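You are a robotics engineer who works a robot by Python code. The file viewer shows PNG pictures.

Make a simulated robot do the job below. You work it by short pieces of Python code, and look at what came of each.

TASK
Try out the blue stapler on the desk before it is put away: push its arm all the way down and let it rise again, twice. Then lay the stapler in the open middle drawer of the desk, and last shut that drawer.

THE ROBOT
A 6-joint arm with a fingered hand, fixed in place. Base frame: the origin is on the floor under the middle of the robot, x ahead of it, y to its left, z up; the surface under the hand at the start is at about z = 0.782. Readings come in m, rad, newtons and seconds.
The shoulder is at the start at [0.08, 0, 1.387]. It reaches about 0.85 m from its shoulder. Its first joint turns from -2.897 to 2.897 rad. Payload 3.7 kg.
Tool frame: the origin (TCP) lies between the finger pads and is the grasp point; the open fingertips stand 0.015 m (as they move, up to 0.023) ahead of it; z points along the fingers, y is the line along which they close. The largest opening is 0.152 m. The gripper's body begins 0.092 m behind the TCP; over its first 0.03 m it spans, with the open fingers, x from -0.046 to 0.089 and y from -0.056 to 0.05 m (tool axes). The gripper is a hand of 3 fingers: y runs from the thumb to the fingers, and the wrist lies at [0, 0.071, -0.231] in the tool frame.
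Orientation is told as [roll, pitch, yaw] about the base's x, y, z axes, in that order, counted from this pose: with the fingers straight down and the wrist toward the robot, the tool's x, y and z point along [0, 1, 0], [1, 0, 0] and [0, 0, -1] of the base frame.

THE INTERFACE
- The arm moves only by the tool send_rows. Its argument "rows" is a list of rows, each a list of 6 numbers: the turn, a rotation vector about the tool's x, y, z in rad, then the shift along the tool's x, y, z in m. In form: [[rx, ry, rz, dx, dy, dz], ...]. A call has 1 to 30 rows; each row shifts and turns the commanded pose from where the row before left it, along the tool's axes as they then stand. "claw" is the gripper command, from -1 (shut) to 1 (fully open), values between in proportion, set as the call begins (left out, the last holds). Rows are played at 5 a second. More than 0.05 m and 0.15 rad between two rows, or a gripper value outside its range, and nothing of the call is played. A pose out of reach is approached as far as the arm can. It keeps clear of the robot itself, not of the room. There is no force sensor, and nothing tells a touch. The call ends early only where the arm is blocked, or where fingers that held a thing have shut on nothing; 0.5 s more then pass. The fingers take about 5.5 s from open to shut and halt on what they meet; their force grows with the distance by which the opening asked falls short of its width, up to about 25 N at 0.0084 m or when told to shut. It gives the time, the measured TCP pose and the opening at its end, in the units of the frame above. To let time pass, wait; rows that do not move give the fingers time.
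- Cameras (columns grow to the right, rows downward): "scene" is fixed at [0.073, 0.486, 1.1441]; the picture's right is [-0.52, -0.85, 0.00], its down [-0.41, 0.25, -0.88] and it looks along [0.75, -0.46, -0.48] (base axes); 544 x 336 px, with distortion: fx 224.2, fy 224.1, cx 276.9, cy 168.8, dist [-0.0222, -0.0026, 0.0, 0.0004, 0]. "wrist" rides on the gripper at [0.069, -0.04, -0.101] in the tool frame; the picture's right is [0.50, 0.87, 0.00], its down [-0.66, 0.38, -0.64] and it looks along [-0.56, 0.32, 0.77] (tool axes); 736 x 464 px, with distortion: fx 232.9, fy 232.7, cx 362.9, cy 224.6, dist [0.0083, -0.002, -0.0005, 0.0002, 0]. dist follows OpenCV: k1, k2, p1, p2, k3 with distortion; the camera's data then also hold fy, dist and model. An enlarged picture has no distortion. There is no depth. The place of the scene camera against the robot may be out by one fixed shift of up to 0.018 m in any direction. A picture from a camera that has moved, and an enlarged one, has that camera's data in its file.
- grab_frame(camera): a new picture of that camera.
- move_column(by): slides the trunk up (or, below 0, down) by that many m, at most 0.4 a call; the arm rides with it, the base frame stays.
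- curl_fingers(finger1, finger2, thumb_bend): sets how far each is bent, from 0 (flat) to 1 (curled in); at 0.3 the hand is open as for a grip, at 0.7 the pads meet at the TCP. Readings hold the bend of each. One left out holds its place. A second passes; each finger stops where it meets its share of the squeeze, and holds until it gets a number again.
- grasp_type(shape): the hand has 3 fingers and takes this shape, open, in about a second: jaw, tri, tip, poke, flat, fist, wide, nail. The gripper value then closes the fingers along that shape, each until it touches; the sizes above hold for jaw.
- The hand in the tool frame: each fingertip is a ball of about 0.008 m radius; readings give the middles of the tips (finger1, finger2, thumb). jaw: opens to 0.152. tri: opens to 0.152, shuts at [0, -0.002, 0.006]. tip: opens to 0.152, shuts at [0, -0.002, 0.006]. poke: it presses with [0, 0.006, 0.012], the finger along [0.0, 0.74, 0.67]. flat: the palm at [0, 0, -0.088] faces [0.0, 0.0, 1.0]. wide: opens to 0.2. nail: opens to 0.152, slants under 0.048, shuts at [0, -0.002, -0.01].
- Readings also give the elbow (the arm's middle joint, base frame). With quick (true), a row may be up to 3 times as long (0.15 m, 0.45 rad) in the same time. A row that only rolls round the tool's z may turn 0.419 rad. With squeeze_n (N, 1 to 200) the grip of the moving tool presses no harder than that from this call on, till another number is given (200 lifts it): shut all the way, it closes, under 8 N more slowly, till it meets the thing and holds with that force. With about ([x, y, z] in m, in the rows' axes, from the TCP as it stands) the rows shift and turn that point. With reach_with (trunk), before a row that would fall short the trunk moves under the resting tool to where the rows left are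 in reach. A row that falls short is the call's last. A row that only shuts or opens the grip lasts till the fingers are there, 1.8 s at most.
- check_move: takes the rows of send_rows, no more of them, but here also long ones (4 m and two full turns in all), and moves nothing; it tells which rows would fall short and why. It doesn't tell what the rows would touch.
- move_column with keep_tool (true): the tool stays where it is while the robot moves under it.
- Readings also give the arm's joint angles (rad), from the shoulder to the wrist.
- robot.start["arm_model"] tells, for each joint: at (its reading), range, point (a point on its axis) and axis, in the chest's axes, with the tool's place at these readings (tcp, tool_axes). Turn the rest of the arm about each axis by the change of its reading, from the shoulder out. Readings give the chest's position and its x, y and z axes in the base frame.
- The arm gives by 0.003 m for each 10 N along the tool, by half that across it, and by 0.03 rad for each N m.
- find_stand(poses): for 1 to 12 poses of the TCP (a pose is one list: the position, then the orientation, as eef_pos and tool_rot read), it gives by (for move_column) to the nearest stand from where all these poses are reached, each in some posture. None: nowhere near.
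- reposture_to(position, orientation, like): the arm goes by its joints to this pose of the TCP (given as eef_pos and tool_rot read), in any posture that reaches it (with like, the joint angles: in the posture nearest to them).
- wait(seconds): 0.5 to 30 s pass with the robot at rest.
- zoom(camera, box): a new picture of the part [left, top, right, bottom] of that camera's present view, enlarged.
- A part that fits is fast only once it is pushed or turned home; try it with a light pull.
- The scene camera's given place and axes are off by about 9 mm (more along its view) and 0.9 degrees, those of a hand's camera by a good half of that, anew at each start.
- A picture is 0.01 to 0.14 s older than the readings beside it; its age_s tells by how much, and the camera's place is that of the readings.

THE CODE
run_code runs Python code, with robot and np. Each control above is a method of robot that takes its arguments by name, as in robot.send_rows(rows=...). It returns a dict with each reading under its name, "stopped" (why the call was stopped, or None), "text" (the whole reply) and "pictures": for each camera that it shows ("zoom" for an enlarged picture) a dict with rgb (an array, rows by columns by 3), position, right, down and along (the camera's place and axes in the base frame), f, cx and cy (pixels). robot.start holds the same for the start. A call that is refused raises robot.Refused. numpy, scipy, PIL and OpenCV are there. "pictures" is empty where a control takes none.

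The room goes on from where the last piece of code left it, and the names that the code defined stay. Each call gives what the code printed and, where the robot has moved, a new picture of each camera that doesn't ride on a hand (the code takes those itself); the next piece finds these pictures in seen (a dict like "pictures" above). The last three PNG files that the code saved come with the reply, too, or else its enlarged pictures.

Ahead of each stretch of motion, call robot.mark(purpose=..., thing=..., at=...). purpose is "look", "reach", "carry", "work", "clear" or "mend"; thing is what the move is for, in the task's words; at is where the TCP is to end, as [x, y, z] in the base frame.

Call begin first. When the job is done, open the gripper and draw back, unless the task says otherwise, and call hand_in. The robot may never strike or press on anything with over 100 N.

Request:
begin()

```text
The code runs in /workdir/runs/start0.
time: 0.0
eef_pos: [0.4779, -0.3633, 1.0374]
tool_rot: [0.001, 0.0, 0.0]
finger_gap: 0.1519
shape: jaw
bend: [0.3, 0.3, 0.3]
fingertips: [[0.0729, 0.0414, 0.006], [-0.0735, 0.0412, 0.007], [0.0, -0.0842, 0.0067]]
joint angles: [0.66, 1.354, 0.0, 0.04, -0.436, -1.944, -0.705]
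elbow: [0.3499, -0.2142, 1.3468]
trunk travel left (down, up): [-0.748, 0.092]
chest position: [-0.0005, -0.0006, 1.3868]
chest axes: [[1.0, -0.0002, 0.0], [0.0002, 1.0, 0.0001], [0.0, -0.0001, 1.0]]
at 0 s; pictures: scene
```

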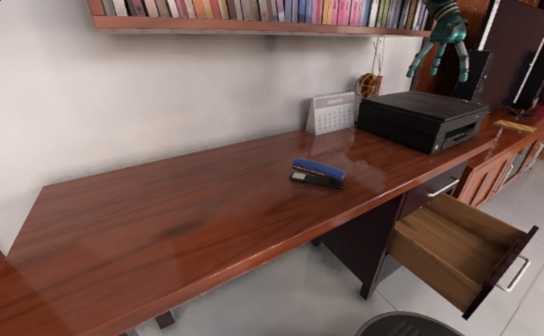

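```python
import json
from PIL import Image
s=robot.start
for k,v in s.items():
    if k!='pictures': print(k,v)
for k,v in s['pictures'].items():
    print(k,{a:b for a,b in v.items() if a!='rgb'})
w=robot.grab_frame(camera='wrist')
print({a:b for a,b in w['pictures']['wrist'].items() if a!='rgb'})
Image.fromarray(w['pictures']['wrist']['rgb']).save('w0.png')
z=robot.zoom(camera='scene',box=[275,140,365,205])
Image.fromarray(z['pictures']['zoom']['rgb']).save('z0.png')
print({a:b for a,b in z['pictures']['zoom'].items() if a!='rgb'})
z1=robot.zoom(camera='scene',box=[360,150,544,336])
Image.fromarray(z1['pictures']['zoom']['rgb']).save('z1.png')
print({a:b for a,b in z1['pictures']['zoom'].items() if a!='rgb'})
```

```text
stopped None
text time: 0.0
eef_pos: [0.4779, -0.3633, 1.0374]
tool_rot: [0.001, 0.0, 0.0]
finger_gap: 0.1519
shape: jaw
bend: [0.3, 0.3, 0.3]
fingertips: [[0.0729, 0.0414, 0.006], [-0.0735, 0.0412, 0.007], [0.0, -0.0842, 0.0067]]
joint angles: [0.66, 1.354, 0.0, 0.04, -0.436, -1.944, -0.705]
elbow: [0.3499, -0.2142, 1.3468]
trunk travel left (down, up): [-0.748, 0.092]
chest position: [-0.0005, -0.0006, 1.3868]
chest axes: [[1.0, -0.0002, 0.0], [0.0002, 1.0, 0.0001], [0.0, -0.0001, 1.0]]
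time 0.0
eef_pos [0.4779, -0.3633, 1.0374]
tool_rot [0.001, 0.0, 0.0]
finger_gap 0.1519
shape jaw
bend [0.3, 0.3, 0.3]
fingertips [[0.0729, 0.0414, 0.006], [-0.0735, 0.0412, 0.007], [0.0, -0.0842, 0.0067]]
joint angles [0.66, 1.354, 0.0, 0.04, -0.436, -1.944, -0.705]
elbow [0.3499, -0.2142, 1.3468]
trunk travel left (down, up) [-0.748, 0.092]
chest position [-0.0005, -0.0006, 1.3868]
chest axes [[1.0, -0.0002, 0.0], [0.0002, 1.0, 0.0001], [0.0, -0.0001, 1.0]]
arm_model {'at': [0.65939, 1.35368, 0.0, 0.03997, -0.43668, -1.94499, -0.70459], 'range': [[-2.86234, 2.86234], [-1.15192, 2.16421], [0.0, 0.0], [0.03491, 2.56563], [-2.86234, 2.86234], [-2.00713, 0.95993], [-3.00197, 3.00197]], 'point': [[0.0799, 0.0002, 0.0983], [0.08, 0.0002, 0.0001], [0.159, -0.0611, -0.022], [0.3494, -0.2086, -0.0392], [0.4096, -0.2553, -0.0885], [0.5481, -0.3626, -0.1198], [0.5031, -0.3626, -0.1734]], 'axis': [[0.0, -0.0001, -1.0], [-0.6126, -0.7904, 0.0001], [0.0, 0.0, 0.0], [-0.6126, -0.7904, 0.0001], [0.778, -0.603, -0.1761], [-0.4962, -0.7618, 0.4164], [-0.6431, 0.0002, -0.7658]], 'slides': [False, False, False, False, False, False, False], 'tcp': [0.4773, -0.3626, -0.3504], 'tool_axes': [[0.0003, 1.0, 0.0001], [1.0, -0.0003, -0.0004], [-0.0004, 0.0001, -1.0]]}
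scene {'position': array([0.073 , 0.486 , 1.1441]), 'right': array([-0.5215, -0.8533,  0.    ]), 'down': array([-0.4123,  0.252 , -0.8755]), 'along': array([ 0.747 , -0.4566, -0.4832]), 'f': 224.2, 'cx': 276.9, 'cy': 168.8, 'fy': 224.1, 'dist': array([-0.0222, -0.0026,  0.    ,  0.0004,  0.    ]), 'model': 'radial', 'age_s': 0.115}
wrist {'position': array([ 0.4373, -0.2927,  1.1397]), 'right': array([0.8657, 0.5007, 0.0012]), 'down': array([ 0.3821, -0.6622,  0.6447]), 'along': array([ 0.3235, -0.5576, -0.7645]), 'f': 232.9, 'cx': 362.9, 'cy': 224.6, 'fy': 232.7, 'dist': array([ 0.0083, -0.002 , -0.0005,  0.0002,  0.    ]), 'model': 'radial', 'age_s': 0.12}
{'position': array([ 0.4373, -0.2927,  1.1397]), 'right': array([0.8657, 0.5007, 0.0012]), 'down': array([ 0.3821, -0.6622,  0.6447]), 'along': array([ 0.3235, -0.5576, -0.7645]), 'f': 232.9, 'cx': 362.9, 'cy': 224.6, 'fy': 232.7, 'dist': array([ 0.0083, -0.002 , -0.0005,  0.0002,  0.    ]), 'model': 'radial', 'age_s': 0.12}
{'position': array([0.073 , 0.486 , 1.1441]), 'right': array([-0.5215, -0.8533,  0.    ]), 'down': array([-0.4123,  0.252 , -0.8755]), 'along': array([ 0.747 , -0.4566, -0.4832]), 'f': 1142.6, 'cx': 51.4, 'cy': 147.3, 'age_s': 0.115}
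{'position': array([0.073 , 0.486 , 1.1441]), 'right': array([-0.5215, -0.8533,  0.    ]), 'down': array([-0.4123,  0.252 , -0.8755]), 'along': array([ 0.747 , -0.4566, -0.4832]), 'f': 377.1, 'cx': 42.5, 'cy': 32.8, 'age_s': 0.115}
at 0 s; pictures: w0.png, z0.png, z1.png
```

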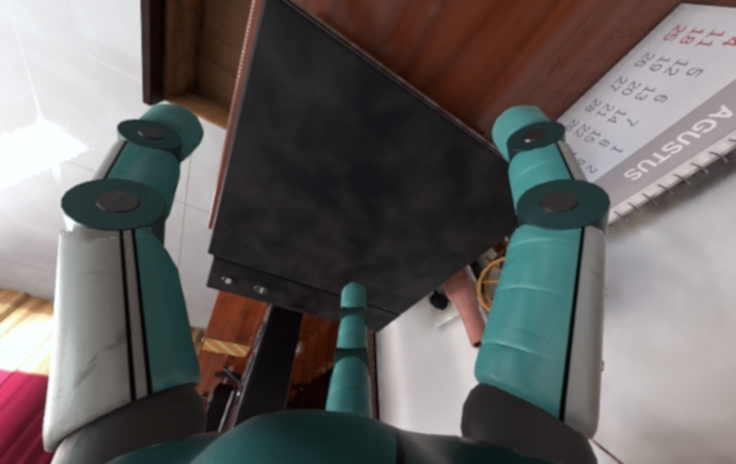

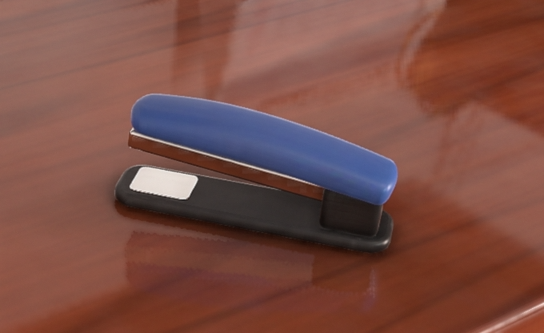

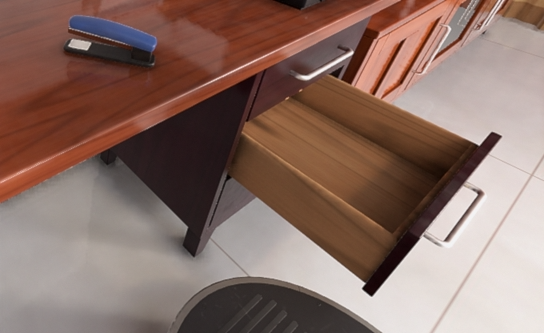

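```python
import cv2
from scipy.spatial.transform import Rotation as Rot
np.set_printoptions(precision=4,suppress=True)
def ray(p,u,v):
    fx=p['f'];fy=p.get('fy',fx)
    if 'dist' in p and p['dist'] is not None:
        K=np.array([[fx,0,p['cx']],[0,fy,p['cy']],[0,0,1]])
        x,y=cv2.undistortPoints(np.array([[[u,v]]],float),K,np.array(p['dist'],float))[0,0]
    else: x=(u-p['cx'])/fx;y=(v-p['cy'])/fy
    d=np.array(p['right'])*x+np.array(p['down'])*y+np.array(p['along'])
    return np.array(p['position']),d/np.linalg.norm(d)
def onpl(p,u,v,val,ax=2):
    o,d=ray(p,u,v);return o+d*(val-o[ax])/d[ax]
def proj(p,P):
    d=np.array(P,float)-p['position'];X=np.array([d@p['right'],d@p['down'],d@p['along']])
    x,y=X[0]/X[2],X[1]/X[2]
    if 'dist' in p and p['dist'] is not None:
        k1,k2,p1,p2,k3=p['dist'];r2=x*x+y*y;s=1+k1*r2+k2*r2*r2+k3*r2**3
        x,y=x*s+2*p1*x*y+p2*(r2+2*x*x),y*s+p1*(r2+2*y*y)+2*p2*x*y
    return np.array([p['cx']+p['f']*x,p['cy']+p.get('fy',p['f'])*y])
def tri(rays):
    A=np.zeros((3,3));b=np.zeros(3)
    for o,d in rays:
        M=np.eye(3)-np.outer(d,d);A+=M;b+=M@o
    P=np.linalg.solve(A,b)
    return P,[np.linalg.norm(np.cross(P-o,d)) for o,d in rays]
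Z0=z['pictures']['zoom'];Z1=z1['pictures']['zoom'];W0=w['pictures']['wrist'];S0=s['pictures']['scene']
for n,uv in dict(fl=(116,203),fnear=(128,210),rnear=(378,254),rear=(393,243)).items(): print(n,onpl(Z0,*uv,0.782))
print('desk edge')
for uv in [(0,177),(150,109),(262,57),(370,8)]: print(onpl(Z1,*uv,0.782))
for uv in [(44,186),(300,132)]: print(onpl(S0,*uv,0.782))
def zoom(cam,box,name,scale=2):
    r=robot.zoom(camera=cam,box=box)['pictures']['zoom']
    im=Image.fromarray(r['rgb']);im=im.resize((im.width*scale,im.height*scale),Image.LANCZOS);im.save(name);print(name,r['rgb'].shape)
    return r
Z2=zoom('scene',[284,150,352,196],'z2.png')
Z3=zoom('scene',[444,215,544,330],'z3.png')
Z4=zoom('scene',[374,160,484,270],'z4.png')
```

```text
fl [0.5532 0.1468 0.782 ]
fnear [0.5429 0.1452 0.782 ]
rnear [0.4316 0.0521 0.782 ]
rear [0.4351 0.0367 0.782 ]
desk edge
[0.3599 0.3691 0.782 ]
[0.3555 0.13   0.782 ]
[ 0.3529 -0.1431  0.782 ]
[ 0.3463 -0.547   0.782 ]
[0.9074 0.799  0.782 ]
[ 0.8851 -0.1393  0.782 ]
z2.png (333, 544, 3)
z3.png (333, 544, 3)
z4.png (333, 544, 3)
at 0 s; pictures: z2.png, z3.png, z4.png
```

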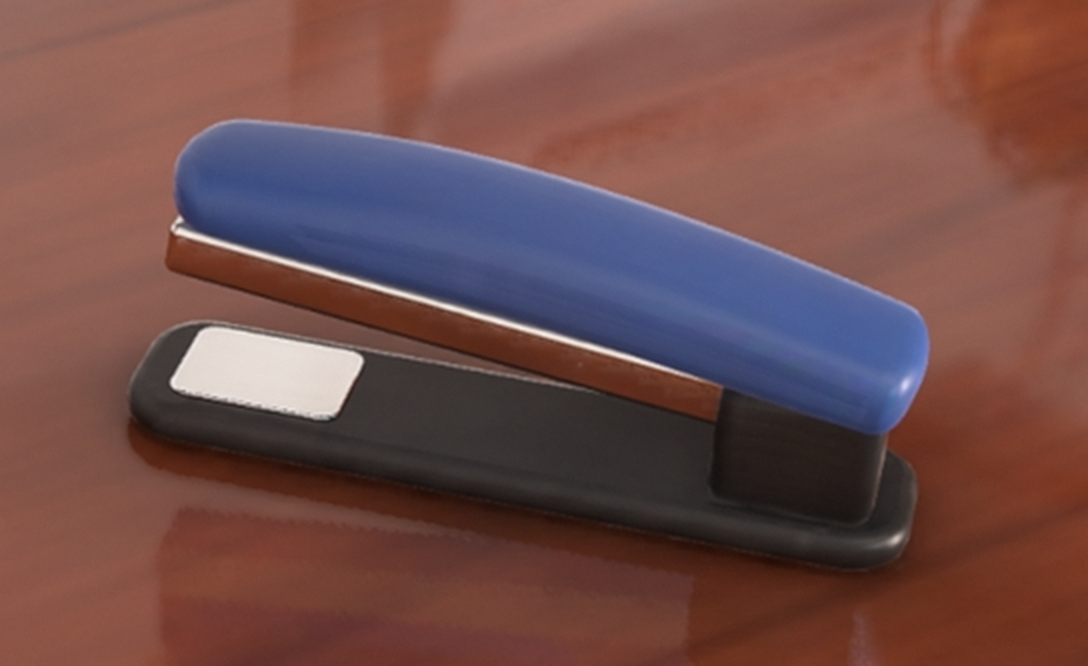

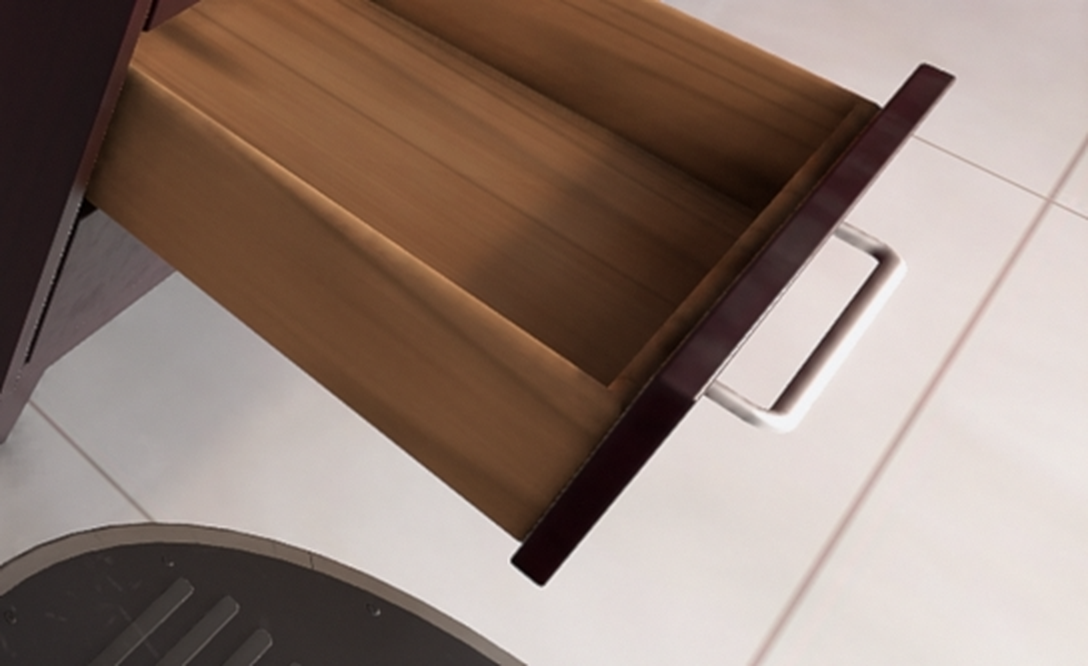

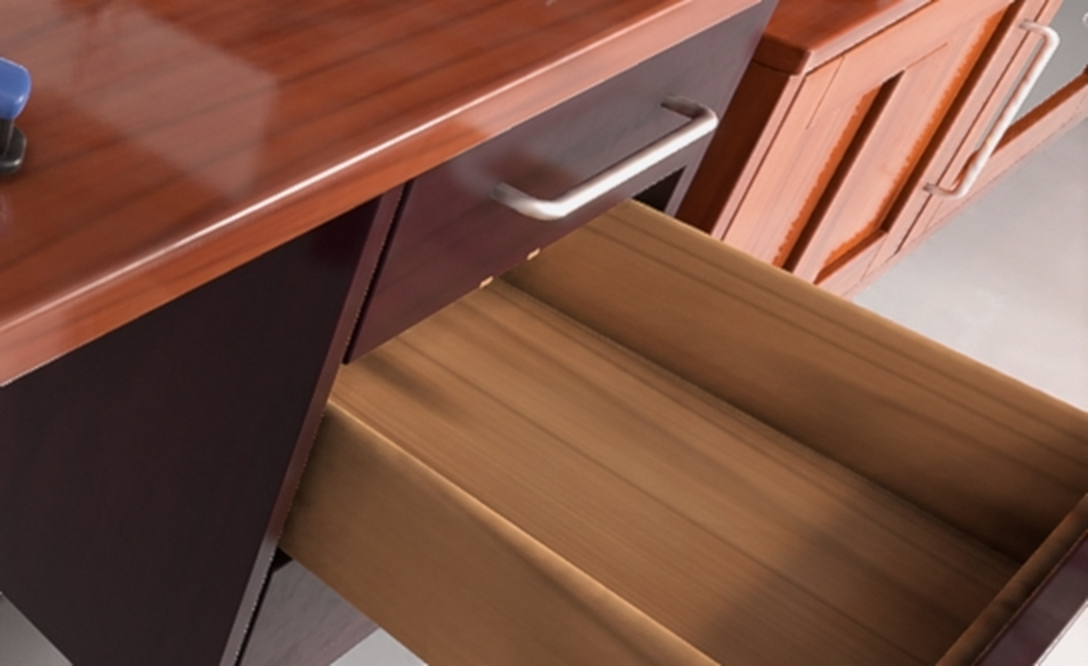

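```python
Z5=zoom('wrist',[110,0,310,126],'z5.png')
print({a:b for a,b in Z5.items() if a!='rgb'})
Z6=zoom('scene',[290,0,544,160],'z6.png')
Z7=zoom('scene',[60,0,444,160],'z7.png')
```

```text
z5.png (461, 736, 3)
{'position': array([ 0.4373, -0.2927,  1.1397]), 'right': array([0.8657, 0.5007, 0.0012]), 'down': array([ 0.3821, -0.6622,  0.6447]), 'along': array([ 0.3235, -0.5576, -0.7645]), 'f': 856.5, 'cx': 926.1, 'cy': 820.3, 'age_s': 0.12}
z6.png (333, 544, 3)
z7.png (333, 544, 3)
at 0 s; pictures: z5.png, z6.png, z7.png
```

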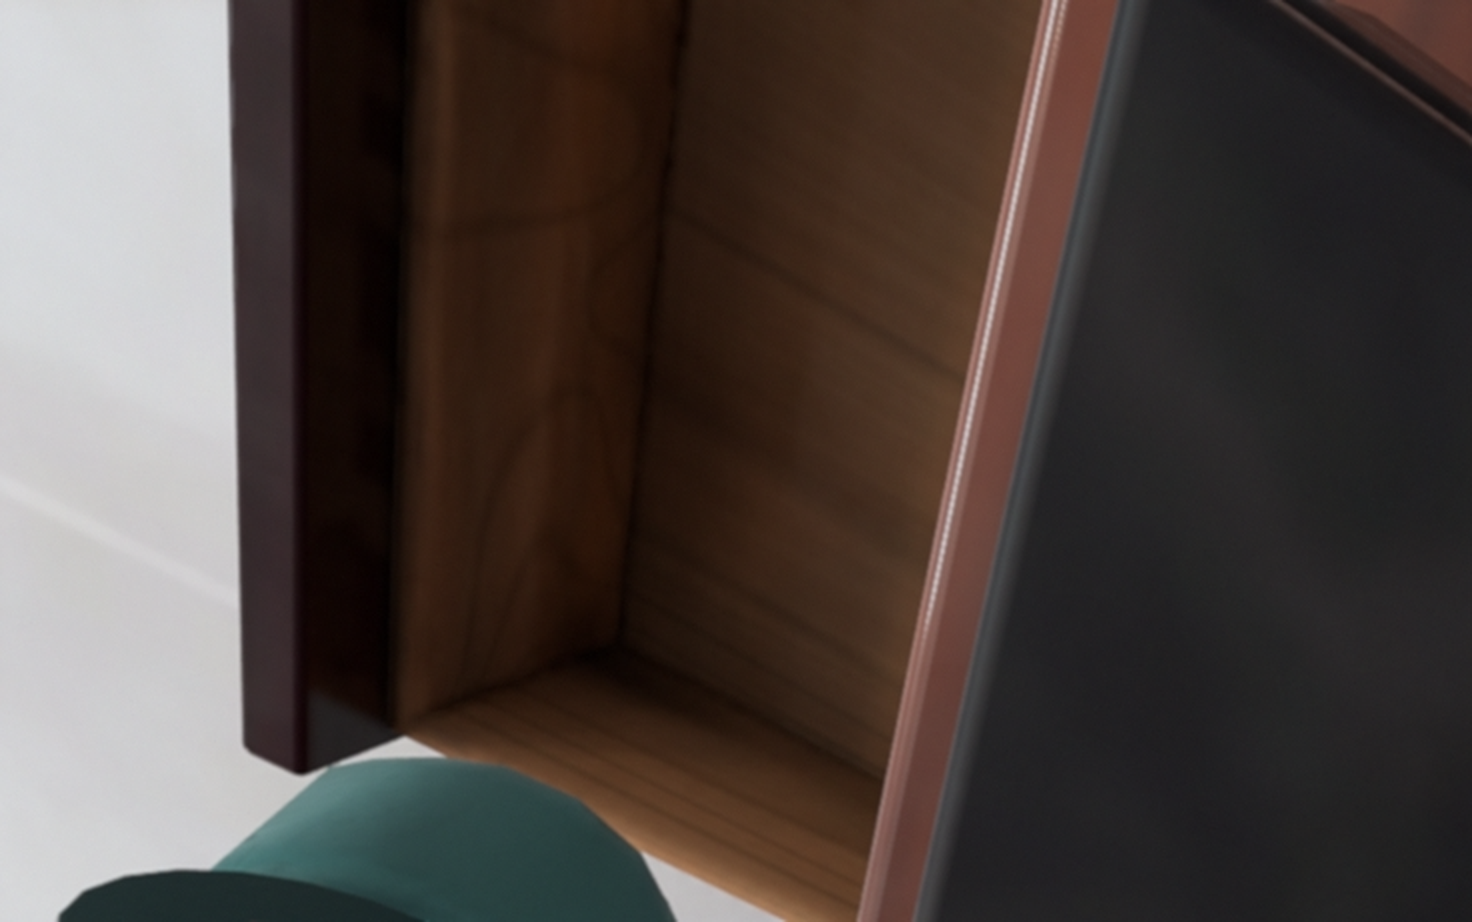

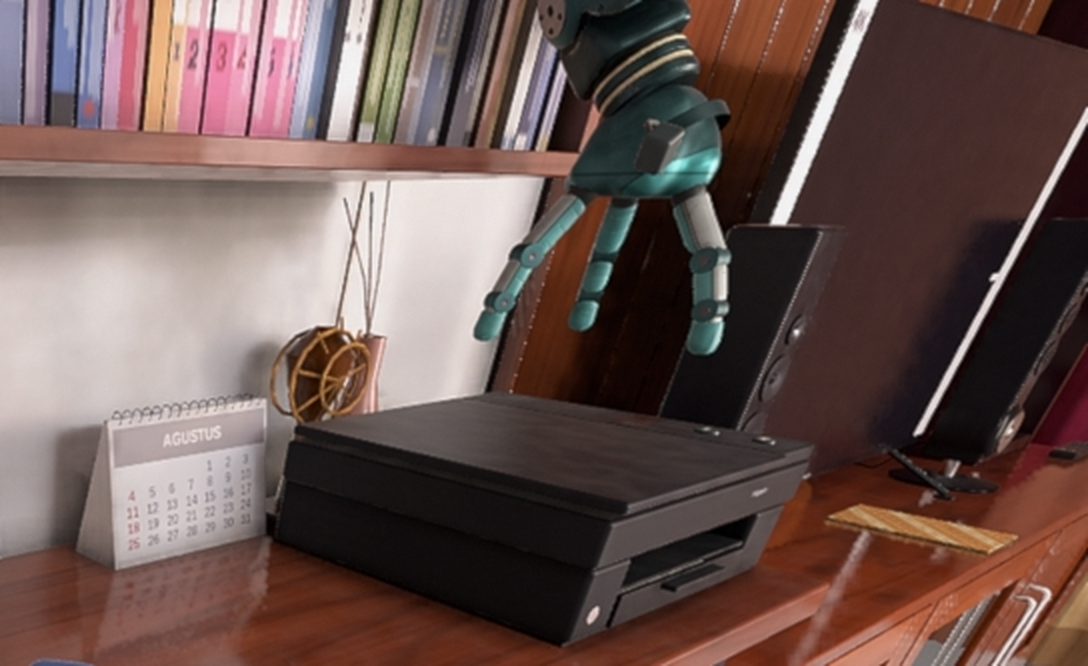

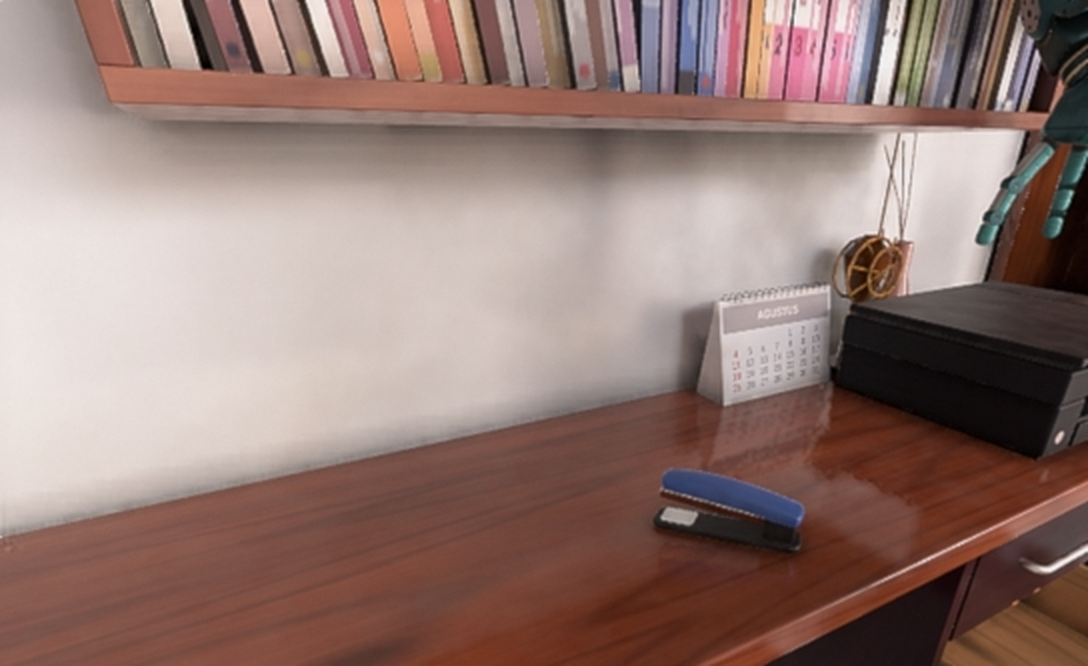

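```python
def r2(p,u,v): return ray(p,(u+.5)/2-.5,(v+.5)/2-.5)
def o2(p,u,v,val,ax=2): return onpl(p,(u+.5)/2-.5,(v+.5)/2-.5,val,ax)
print('front far top outer',tri([r2(Z3,955,76),r2(Z5,244,745)]))
print('front far top inner',tri([r2(Z3,921,64),r2(Z5,303,776)]))
print('box far top',tri([r2(Z3,880,107),r2(Z5,400,735)]))
print('box inner far top',tri([r2(Z3,855,103),r2(Z5,428,710)]))
print('printer top near front',tri([r2(Z6,618,507),ray(W0,268,-3)]))
print('printer lid far front',tri([r2(Z6,765,455),ray(W0,210,255)]))
print('printer far front',tri([r2(Z6,815,442),ray(W0,207,287)]))
print('printer far back',tri([r2(Z6,495,392),ray(W0,378,331)]))
print('btn1',tri([r2(Z6,765,439),ray(W0,227,280)]))
print('btn2',tri([r2(Z6,709,429),ray(W0,260,290)]))
print('cal',tri([r2(Z6,115,570),ray(W0,681,4)]))
print('cal top',tri([r2(Z6,266,399),ray(W0,590,225)]))
# fingertips in scene
R0=np.array([[0,1,0],[1,0,0],[0,0,-1.]]).T
def Rof(rpy): return Rot.from_euler('xyz',rpy).as_matrix()@R0
for t in s['fingertips']:
    P=np.array(s['eef_pos'])+Rof(s['tool_rot'])@t
    print(P,proj(Z6,P)*2,proj(W0,P))
print('printer base',o2(Z6,570,643,0.782),o2(Z6,275,541,0.782))
for x in [0.6,0.65,0.7,0.75]:
    print('shelf',o2(Z7,110,102,x,0),o2(Z7,1040,130,x,0))
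print('shelf wall',o2(Z7,150,120,0.9,0),o2(Z7,900,132,0.885,0))
```

```text
front far top outer (array([ 0.0753, -0.6492,  0.5671]), [np.float64(0.003744683082689424), np.float64(0.0037446830826894104)])
front far top inner (array([ 0.0902, -0.6511,  0.5649]), [np.float64(0.0030801967768298794), np.float64(0.0030801967768299427)])
box far top (array([ 0.0934, -0.646 ,  0.5251]), [np.float64(0.003407204006526346), np.float64(0.0034072040065264687)])
box inner far top (array([ 0.1032, -0.6311,  0.5284]), [np.float64(0.0029605357590509985), np.float64(0.002960535759050889)])
printer top near front (array([ 0.3819, -0.309 ,  0.9445]), [np.float64(0.0004279626340788001), np.float64(0.0004279626340787871)])
printer lid far front (array([ 0.3823, -0.562 ,  0.953 ]), [np.float64(0.0022698161879699716), np.float64(0.002269816187970205)])
printer far front (array([ 0.3806, -0.6489,  0.9505]), [np.float64(0.009772556750233287), np.float64(0.00977255675023298)])
printer far back (array([ 0.6526, -0.6006,  0.9651]), [np.float64(0.007979302360607057), np.float64(0.007979302360606965)])
btn1 (array([ 0.4044, -0.6053,  0.9557]), [np.float64(0.007427901678663769), np.float64(0.007427901678663913)])
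btn2 (array([ 0.4478, -0.5975,  0.9597]), [np.float64(0.006208765041673418), np.float64(0.0062087650416736235)])
cal (array([ 0.7255, -0.1059,  0.8114]), [np.float64(0.012696290969965725), np.float64(0.012696290969965742)])
cal top (array([ 0.7336, -0.3069,  0.9623]), [np.float64(0.0146399099374478), np.float64(0.014639909937448108)])
[ 0.5193 -0.2904  1.0315] [469.74   369.6945] [518.9913 137.9865]
[ 0.5191 -0.4368  1.0303] [562.3453 358.5682] [361.1124 293.2471]
[ 0.3937 -0.3633  1.0307] [677.2279 384.1343] [205.2061 138.0456]
printer base [ 0.4234 -0.4191  0.782 ] [ 0.7864 -0.4155  0.782 ]
shelf [0.6    0.5195 1.1743] [ 0.6    -0.505   1.1797]
shelf [0.65   0.5227 1.1772] [ 0.65   -0.599   1.1831]
shelf [0.7    0.5259 1.1801] [ 0.7    -0.693   1.1865]
shelf [0.75   0.5291 1.1829] [ 0.75   -0.787   1.1899]
shelf wall [0.9    0.5118 1.1779] [ 0.885  -0.59    1.1873]
at 0 s; pictures: none, as the robot has not moved
```

```python
Z8=zoom('scene',[395,35,485,90],'z8.png')
Z9=zoom('wrist',[80,60,640,400],'z9.png')
Z10=zoom('scene',[0,0,544,336],'z10.png',3)
for t in s['fingertips']:
    P=np.array(s['eef_pos'])+Rof(s['tool_rot'])@t
    print(P,proj(Z8,P)*2,proj(Z9,P)*2)
print({a:b for a,b in Z10.items() if a!='rgb'})
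```

```text
z8.png (333, 544, 3)
z9.png (461, 736, 3)
z10.png (333, 544, 3)
[ 0.5193 -0.2904  1.0315] [121.8838 605.356 ] [1155.6091  217.345 ]
[ 0.5191 -0.4368  1.0303] [391.7027 572.9379] [739.2538 627.828 ]
[ 0.3937 -0.3633  1.0307] [726.4294 647.4283] [327.822  217.3954]
{'position': array([0.073 , 0.486 , 1.1441]), 'right': array([-0.5215, -0.8533,  0.    ]), 'down': array([-0.4123,  0.252 , -0.8755]), 'along': array([ 0.747 , -0.4566, -0.4832]), 'f': 206.5, 'cx': 274.4, 'cy': 167.2, 'age_s': 0.115}
at 0 s; pictures: z8.png, z9.png, z10.png
```

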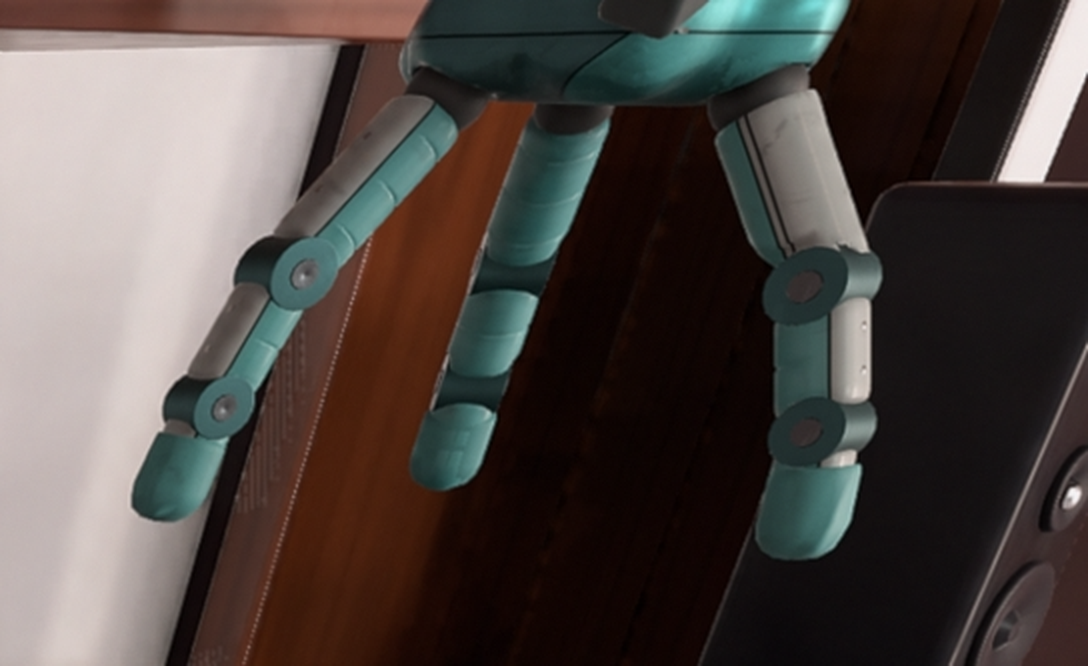

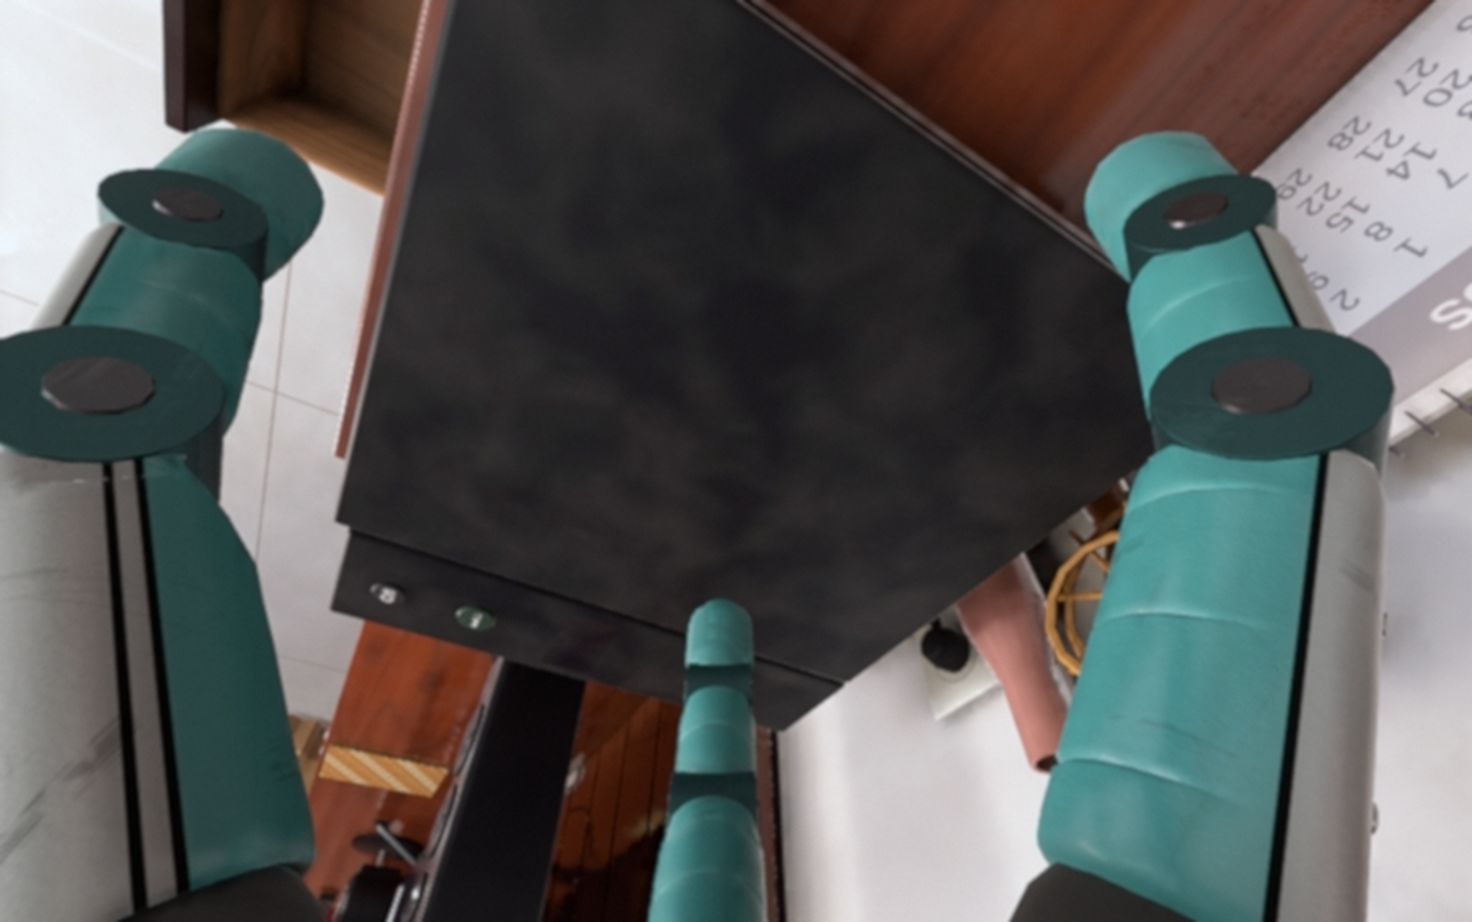

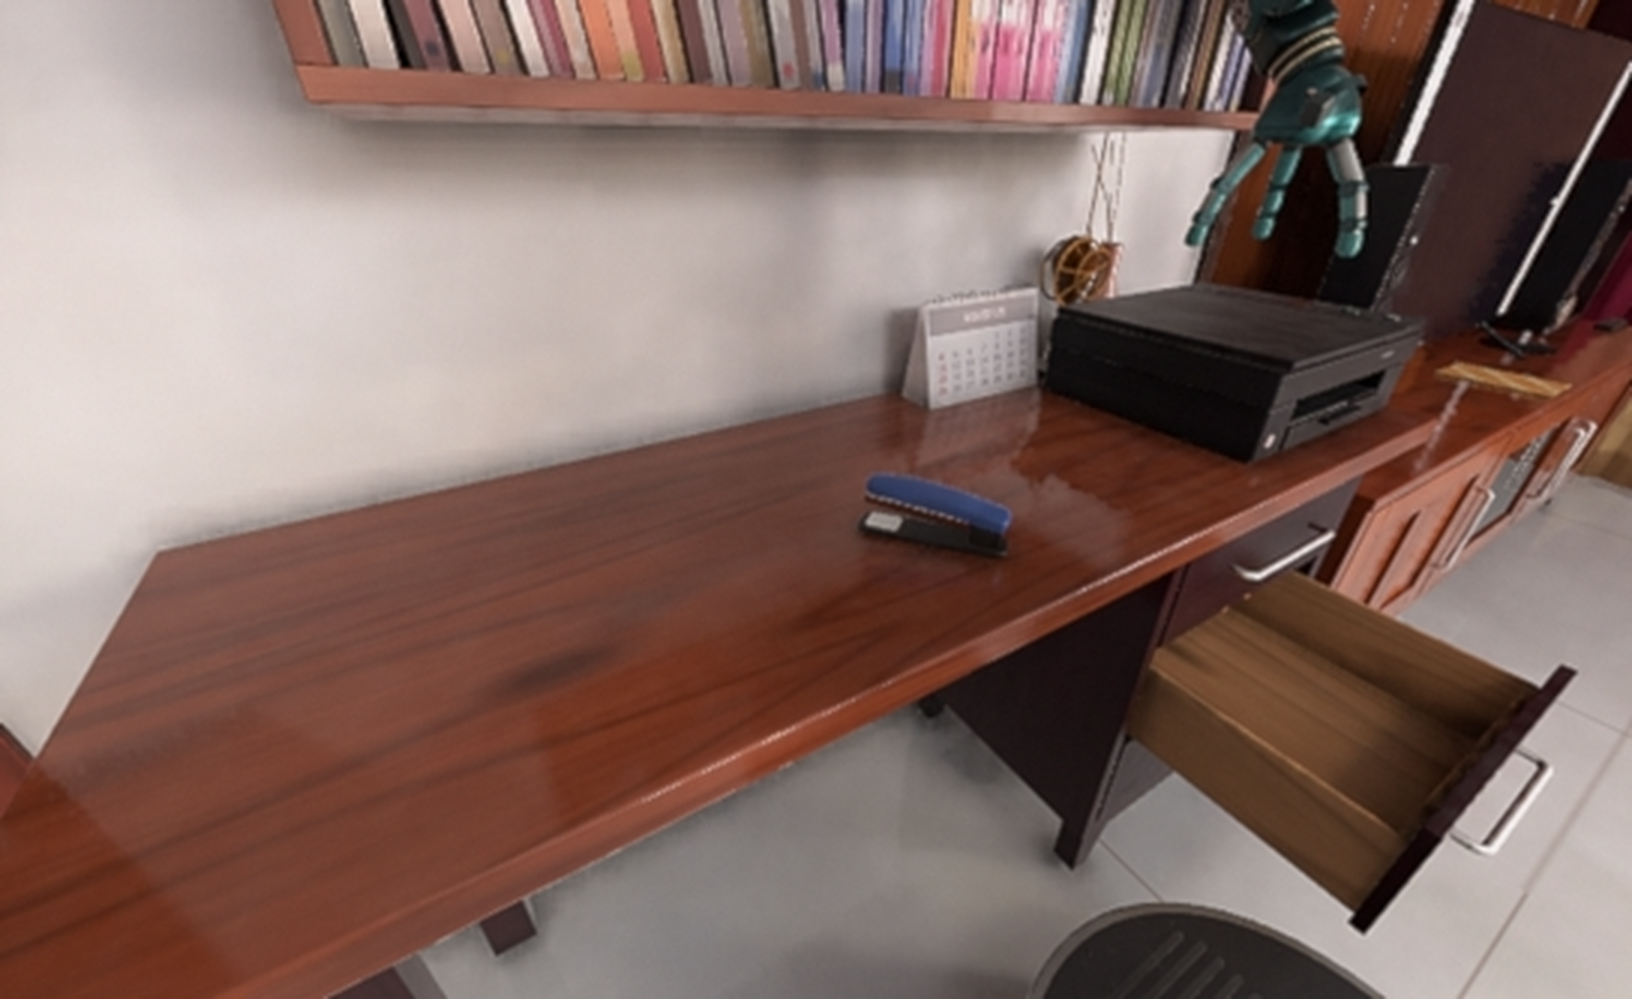

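```python
tiles=[]
for i in range(4):
    for j in range(4):
        tiles.append(robot.zoom(camera='scene',box=[i*136,j*84,(i+1)*136,(j+1)*84])['pictures']['zoom'])
lsd=cv2.createLineSegmentDetector()
def segs(p,minlen=50):
    g=cv2.cvtColor(p['rgb'],cv2.COLOR_RGB2GRAY)
    L=lsd.detect(g)[0];out=[]
    if L is None: return out
    for x1,y1,x2,y2 in L.reshape(-1,4):
        l=np.hypot(x2-x1,y2-y1)
        if l<minlen: continue
        a=ray(p,x1,y1)[1];b=ray(p,x2,y2)[1];n=np.cross(a,b);al=np.linalg.norm(n)
        out.append((n/al,al,a,b))
    return out
SG=sum([segs(t) for t in tiles],[])
print(len(SG))
from scipy.optimize import least_squares
def manh(SG):
    N=np.array([q[0] for q in SG]);AL=np.array([q[1] for q in SG])
    rv=np.zeros(3)
    for th in [0.04,0.025,0.012,0.008,0.006]:
        D=Rot.from_rotvec(rv).apply(N);k=np.abs(D).argmin(1);m=np.abs(D).min(1)<th
        f=lambda r:(Rot.from_rotvec(r).apply(N[m])[np.arange(m.sum()),k[m]])*AL[m]/0.1
        rv=least_squares(f,rv,loss='soft_l1',f_scale=0.002).x
        print(th,m.sum(),np.bincount(k[m]),np.degrees(rv),np.std(f(rv)))
    return rv
rvS=manh(SG)
wt=[robot.zoom(camera='wrist',box=[i*245,j*154,(i+1)*245,(j+1)*154])['pictures']['zoom'] for i in range(3) for j in range(3)]
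rvW=manh(sum([segs(t,70) for t in wt],[]))
```

```text
345
0.04 277 [ 39 100 138] [0.351  0.7069 0.2233] 0.004045989414667394
0.025 273 [ 37  98 138] [0.3504 0.7094 0.2253] 0.0037412980120237484
0.012 262 [ 34  96 132] [0.3493 0.7041 0.2239] 0.00328488133709151
0.008 242 [ 33  94 115] [0.3462 0.7096 0.225 ] 0.0026762801622441557
0.006 226 [ 33  90 103] [0.3464 0.7077 0.2221] 0.002241789091458047
0.04 83 [17 46 20] [-0.0892 -0.433   0.2557] 0.014312808313333735
0.025 81 [17 45 19] [-0.0945 -0.4306  0.2553] 0.014127420813210672
0.012 72 [16 38 18] [-0.09   -0.4356  0.2582] 0.006434737342321682
0.008 65 [16 34 15] [-0.0933 -0.4343  0.258 ] 0.003288156429448232
0.006 60 [16 30 14] [-0.0911 -0.4356  0.2553] 0.0026540837336292127
at 0 s; pictures: 036_zoom.png, 037_zoom.png, 038_zoom.png
```

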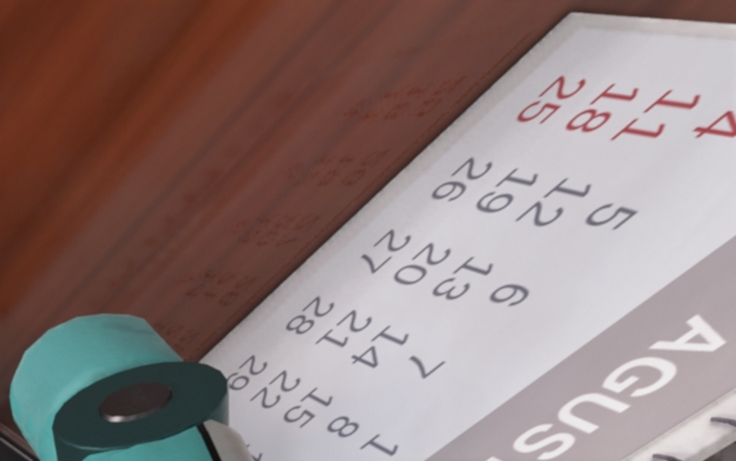

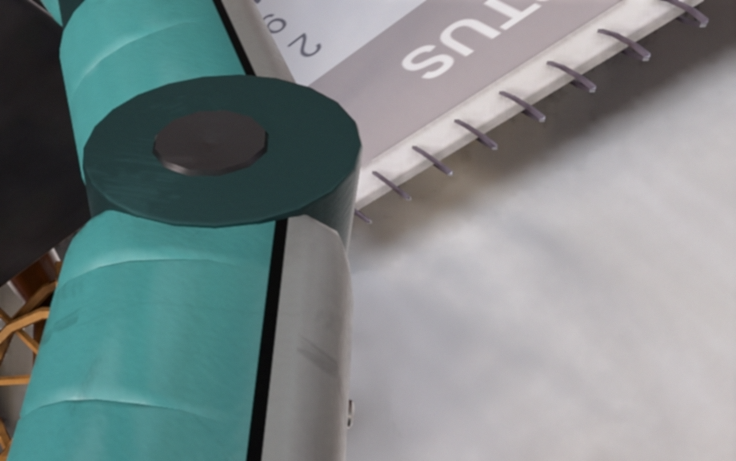

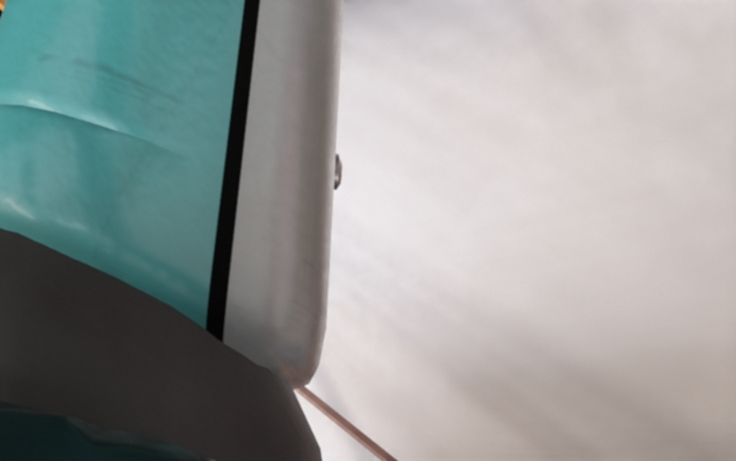

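```python
def camR(p): return np.array([p['right'],p['down'],p['along']]).T
rvWc=camR(W0).T@rvW   # correction in camera axes
CAL=dict(tS=np.zeros(3),tW=np.zeros(3),rS=rvS.copy(),rW=rvWc.copy())
def isS(p): return np.linalg.norm(p['position']-S0['position'])<1e-6
def cor(p,C=None):
    C=C or CAL
    q=dict(p);R=camR(p)
    if isS(p): R2=Rot.from_rotvec(C['rS']).as_matrix()@R;q['position']=p['position']+C['tS']
    else: R2=R@Rot.from_rotvec(C['rW']).as_matrix();q['position']=p['position']+R@C['tW']
    q['right'],q['down'],q['along']=R2.T
    return q
h=lambda u,v,k=2:((u+.5)/k-.5,(v+.5)/k-.5)
def tips(r): return [np.array(r['eef_pos'])+Rof(r['tool_rot'])@t for t in r['fingertips']]
T0=tips(s)
KN=[(Z8,h(168,490),T0[0],.0015),(Z8,h(444,462),T0[1],.0015),(Z8,h(799,524),T0[2],.0015),(Z9,h(720,628),T0[1],.001)]
PT=[([(Z3,h(955,76)),(Z5,h(244,745))],None),
    ([(Z3,h(921,64)),(Z5,h(303,776))],None),
    ([(Z6,h(765,439)),(Z9,h(387,593))],None),
    ([(Z6,h(709,429)),(Z9,h(475,617))],None),
    ([(Z6,h(815,442)),(Z9,h(332,607))],None),
    ([(Z6,h(115,570)),(wt[6],(572,12))],0.782)]
def ba(free_rot=False):
    def unpack(x):
        C=dict(tS=x[:3],tW=x[3:6],rS=rvS+x[6:9],rW=rvWc+x[9:12]);return C
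    def f(x):
        C=unpack(x);res=list(x[:3]/0.012)+list(x[3:6]/0.004)+list(x[6:12]/0.0015)
        for p,uv,P,sg in KN:
            o,d=ray(cor(p,C),*uv);res+=list(np.cross(P-o,d)/sg)
        for i,(obs,zz) in enumerate(PT):
            P=x[12+3*i:15+3*i]
            for p,uv in obs:
                o,d=ray(cor(p,C),*uv);res+=list(np.cross(P-o,d)/(0.0004+0.0015*np.linalg.norm(P-o)))
            if zz is not None: res.append((P[2]-zz)/0.002)
        return np.array(res)
    x0=np.concatenate([np.zeros(12)]+[tri([ray(p,*uv) for p,uv in obs])[0] for obs,_ in PT])
    r=least_squares(f,x0,x_scale=0.001);CAL.update(unpack(r.x))
    cov=np.linalg.inv(r.jac.T@r.jac)
    print('cost',r.cost,CAL,'sd',np.sqrt(np.diag(cov))[:6]);print(r.x[12:].reshape(-1,3))
ba()
def O(p,u,v,val,ax=2,k=2): return onpl(cor(p),*h(u,v,k),val,ax)
print('printer base',O(Z6,570,643,0.782),O(Z6,275,541,0.782))
print('desk edge',[O(Z1,*uv,0.782,k=1) for uv in [(0,177),(150,109),(262,57),(370,8)]])
print('desk back',O(Z10,160,550,.782,k=3),O(Z10,890,393,.782,k=3))
for x in [0.6,0.65,0.7]:
    print('shelf',O(Z7,110,102,x,0),O(Z7,1040,130,x,0))
print('stapler',O(Z2,150,436,0.782),O(Z2,860,572,0.782),O(Z2,130,410,0.785),O(Z2,912,530,0.785))
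Z11=zoom('scene',[80,0,170,55],'z11.png')
Z12=zoom('scene',[370,10,460,65],'z12.png')
```

```text
cost 4.28313510267505 {'tS': array([-0.0003,  0.0046, -0.0209]), 'tW': array([0.0042, 0.    , 0.0035]), 'rS': array([0.0063, 0.0127, 0.0039]), 'rW': array([-0.0054,  0.0075,  0.0004])} sd [0.0032 0.0061 0.0018 0.0009 0.0014 0.0026]
[[ 0.0691 -0.6705  0.5272]
 [ 0.0842 -0.673   0.5244]
 [ 0.4147 -0.6493  0.9203]
 [ 0.4643 -0.6489  0.92  ]
 [ 0.388  -0.6862  0.9169]
 [ 0.7395 -0.0988  0.783 ]]
printer base [ 0.3928 -0.3355  0.782 ] [ 0.7175 -0.3209  0.782 ]
desk edge [array([0.3359, 0.385 , 0.782 ]), array([0.3316, 0.1637, 0.782 ]), array([ 0.3291, -0.0869,  0.782 ]), array([ 0.3227, -0.4535,  0.782 ])]
desk back [0.8392 0.785  0.782 ] [ 0.834  -0.0951  0.782 ]
shelf [0.6    0.5261 1.1469] [ 0.6    -0.4911  1.1457]
shelf [0.65   0.5294 1.1492] [ 0.65   -0.5842  1.1478]
shelf [0.7    0.5328 1.1514] [ 0.7    -0.6773  1.1499]
stapler [0.5085 0.1803 0.782 ] [0.4031 0.095  0.782 ] [0.5145 0.1811 0.785 ] [0.4051 0.0804 0.785 ]
z11.png (333, 544, 3)
z12.png (333, 544, 3)
at 0 s; pictures: z11.png, z12.png
```

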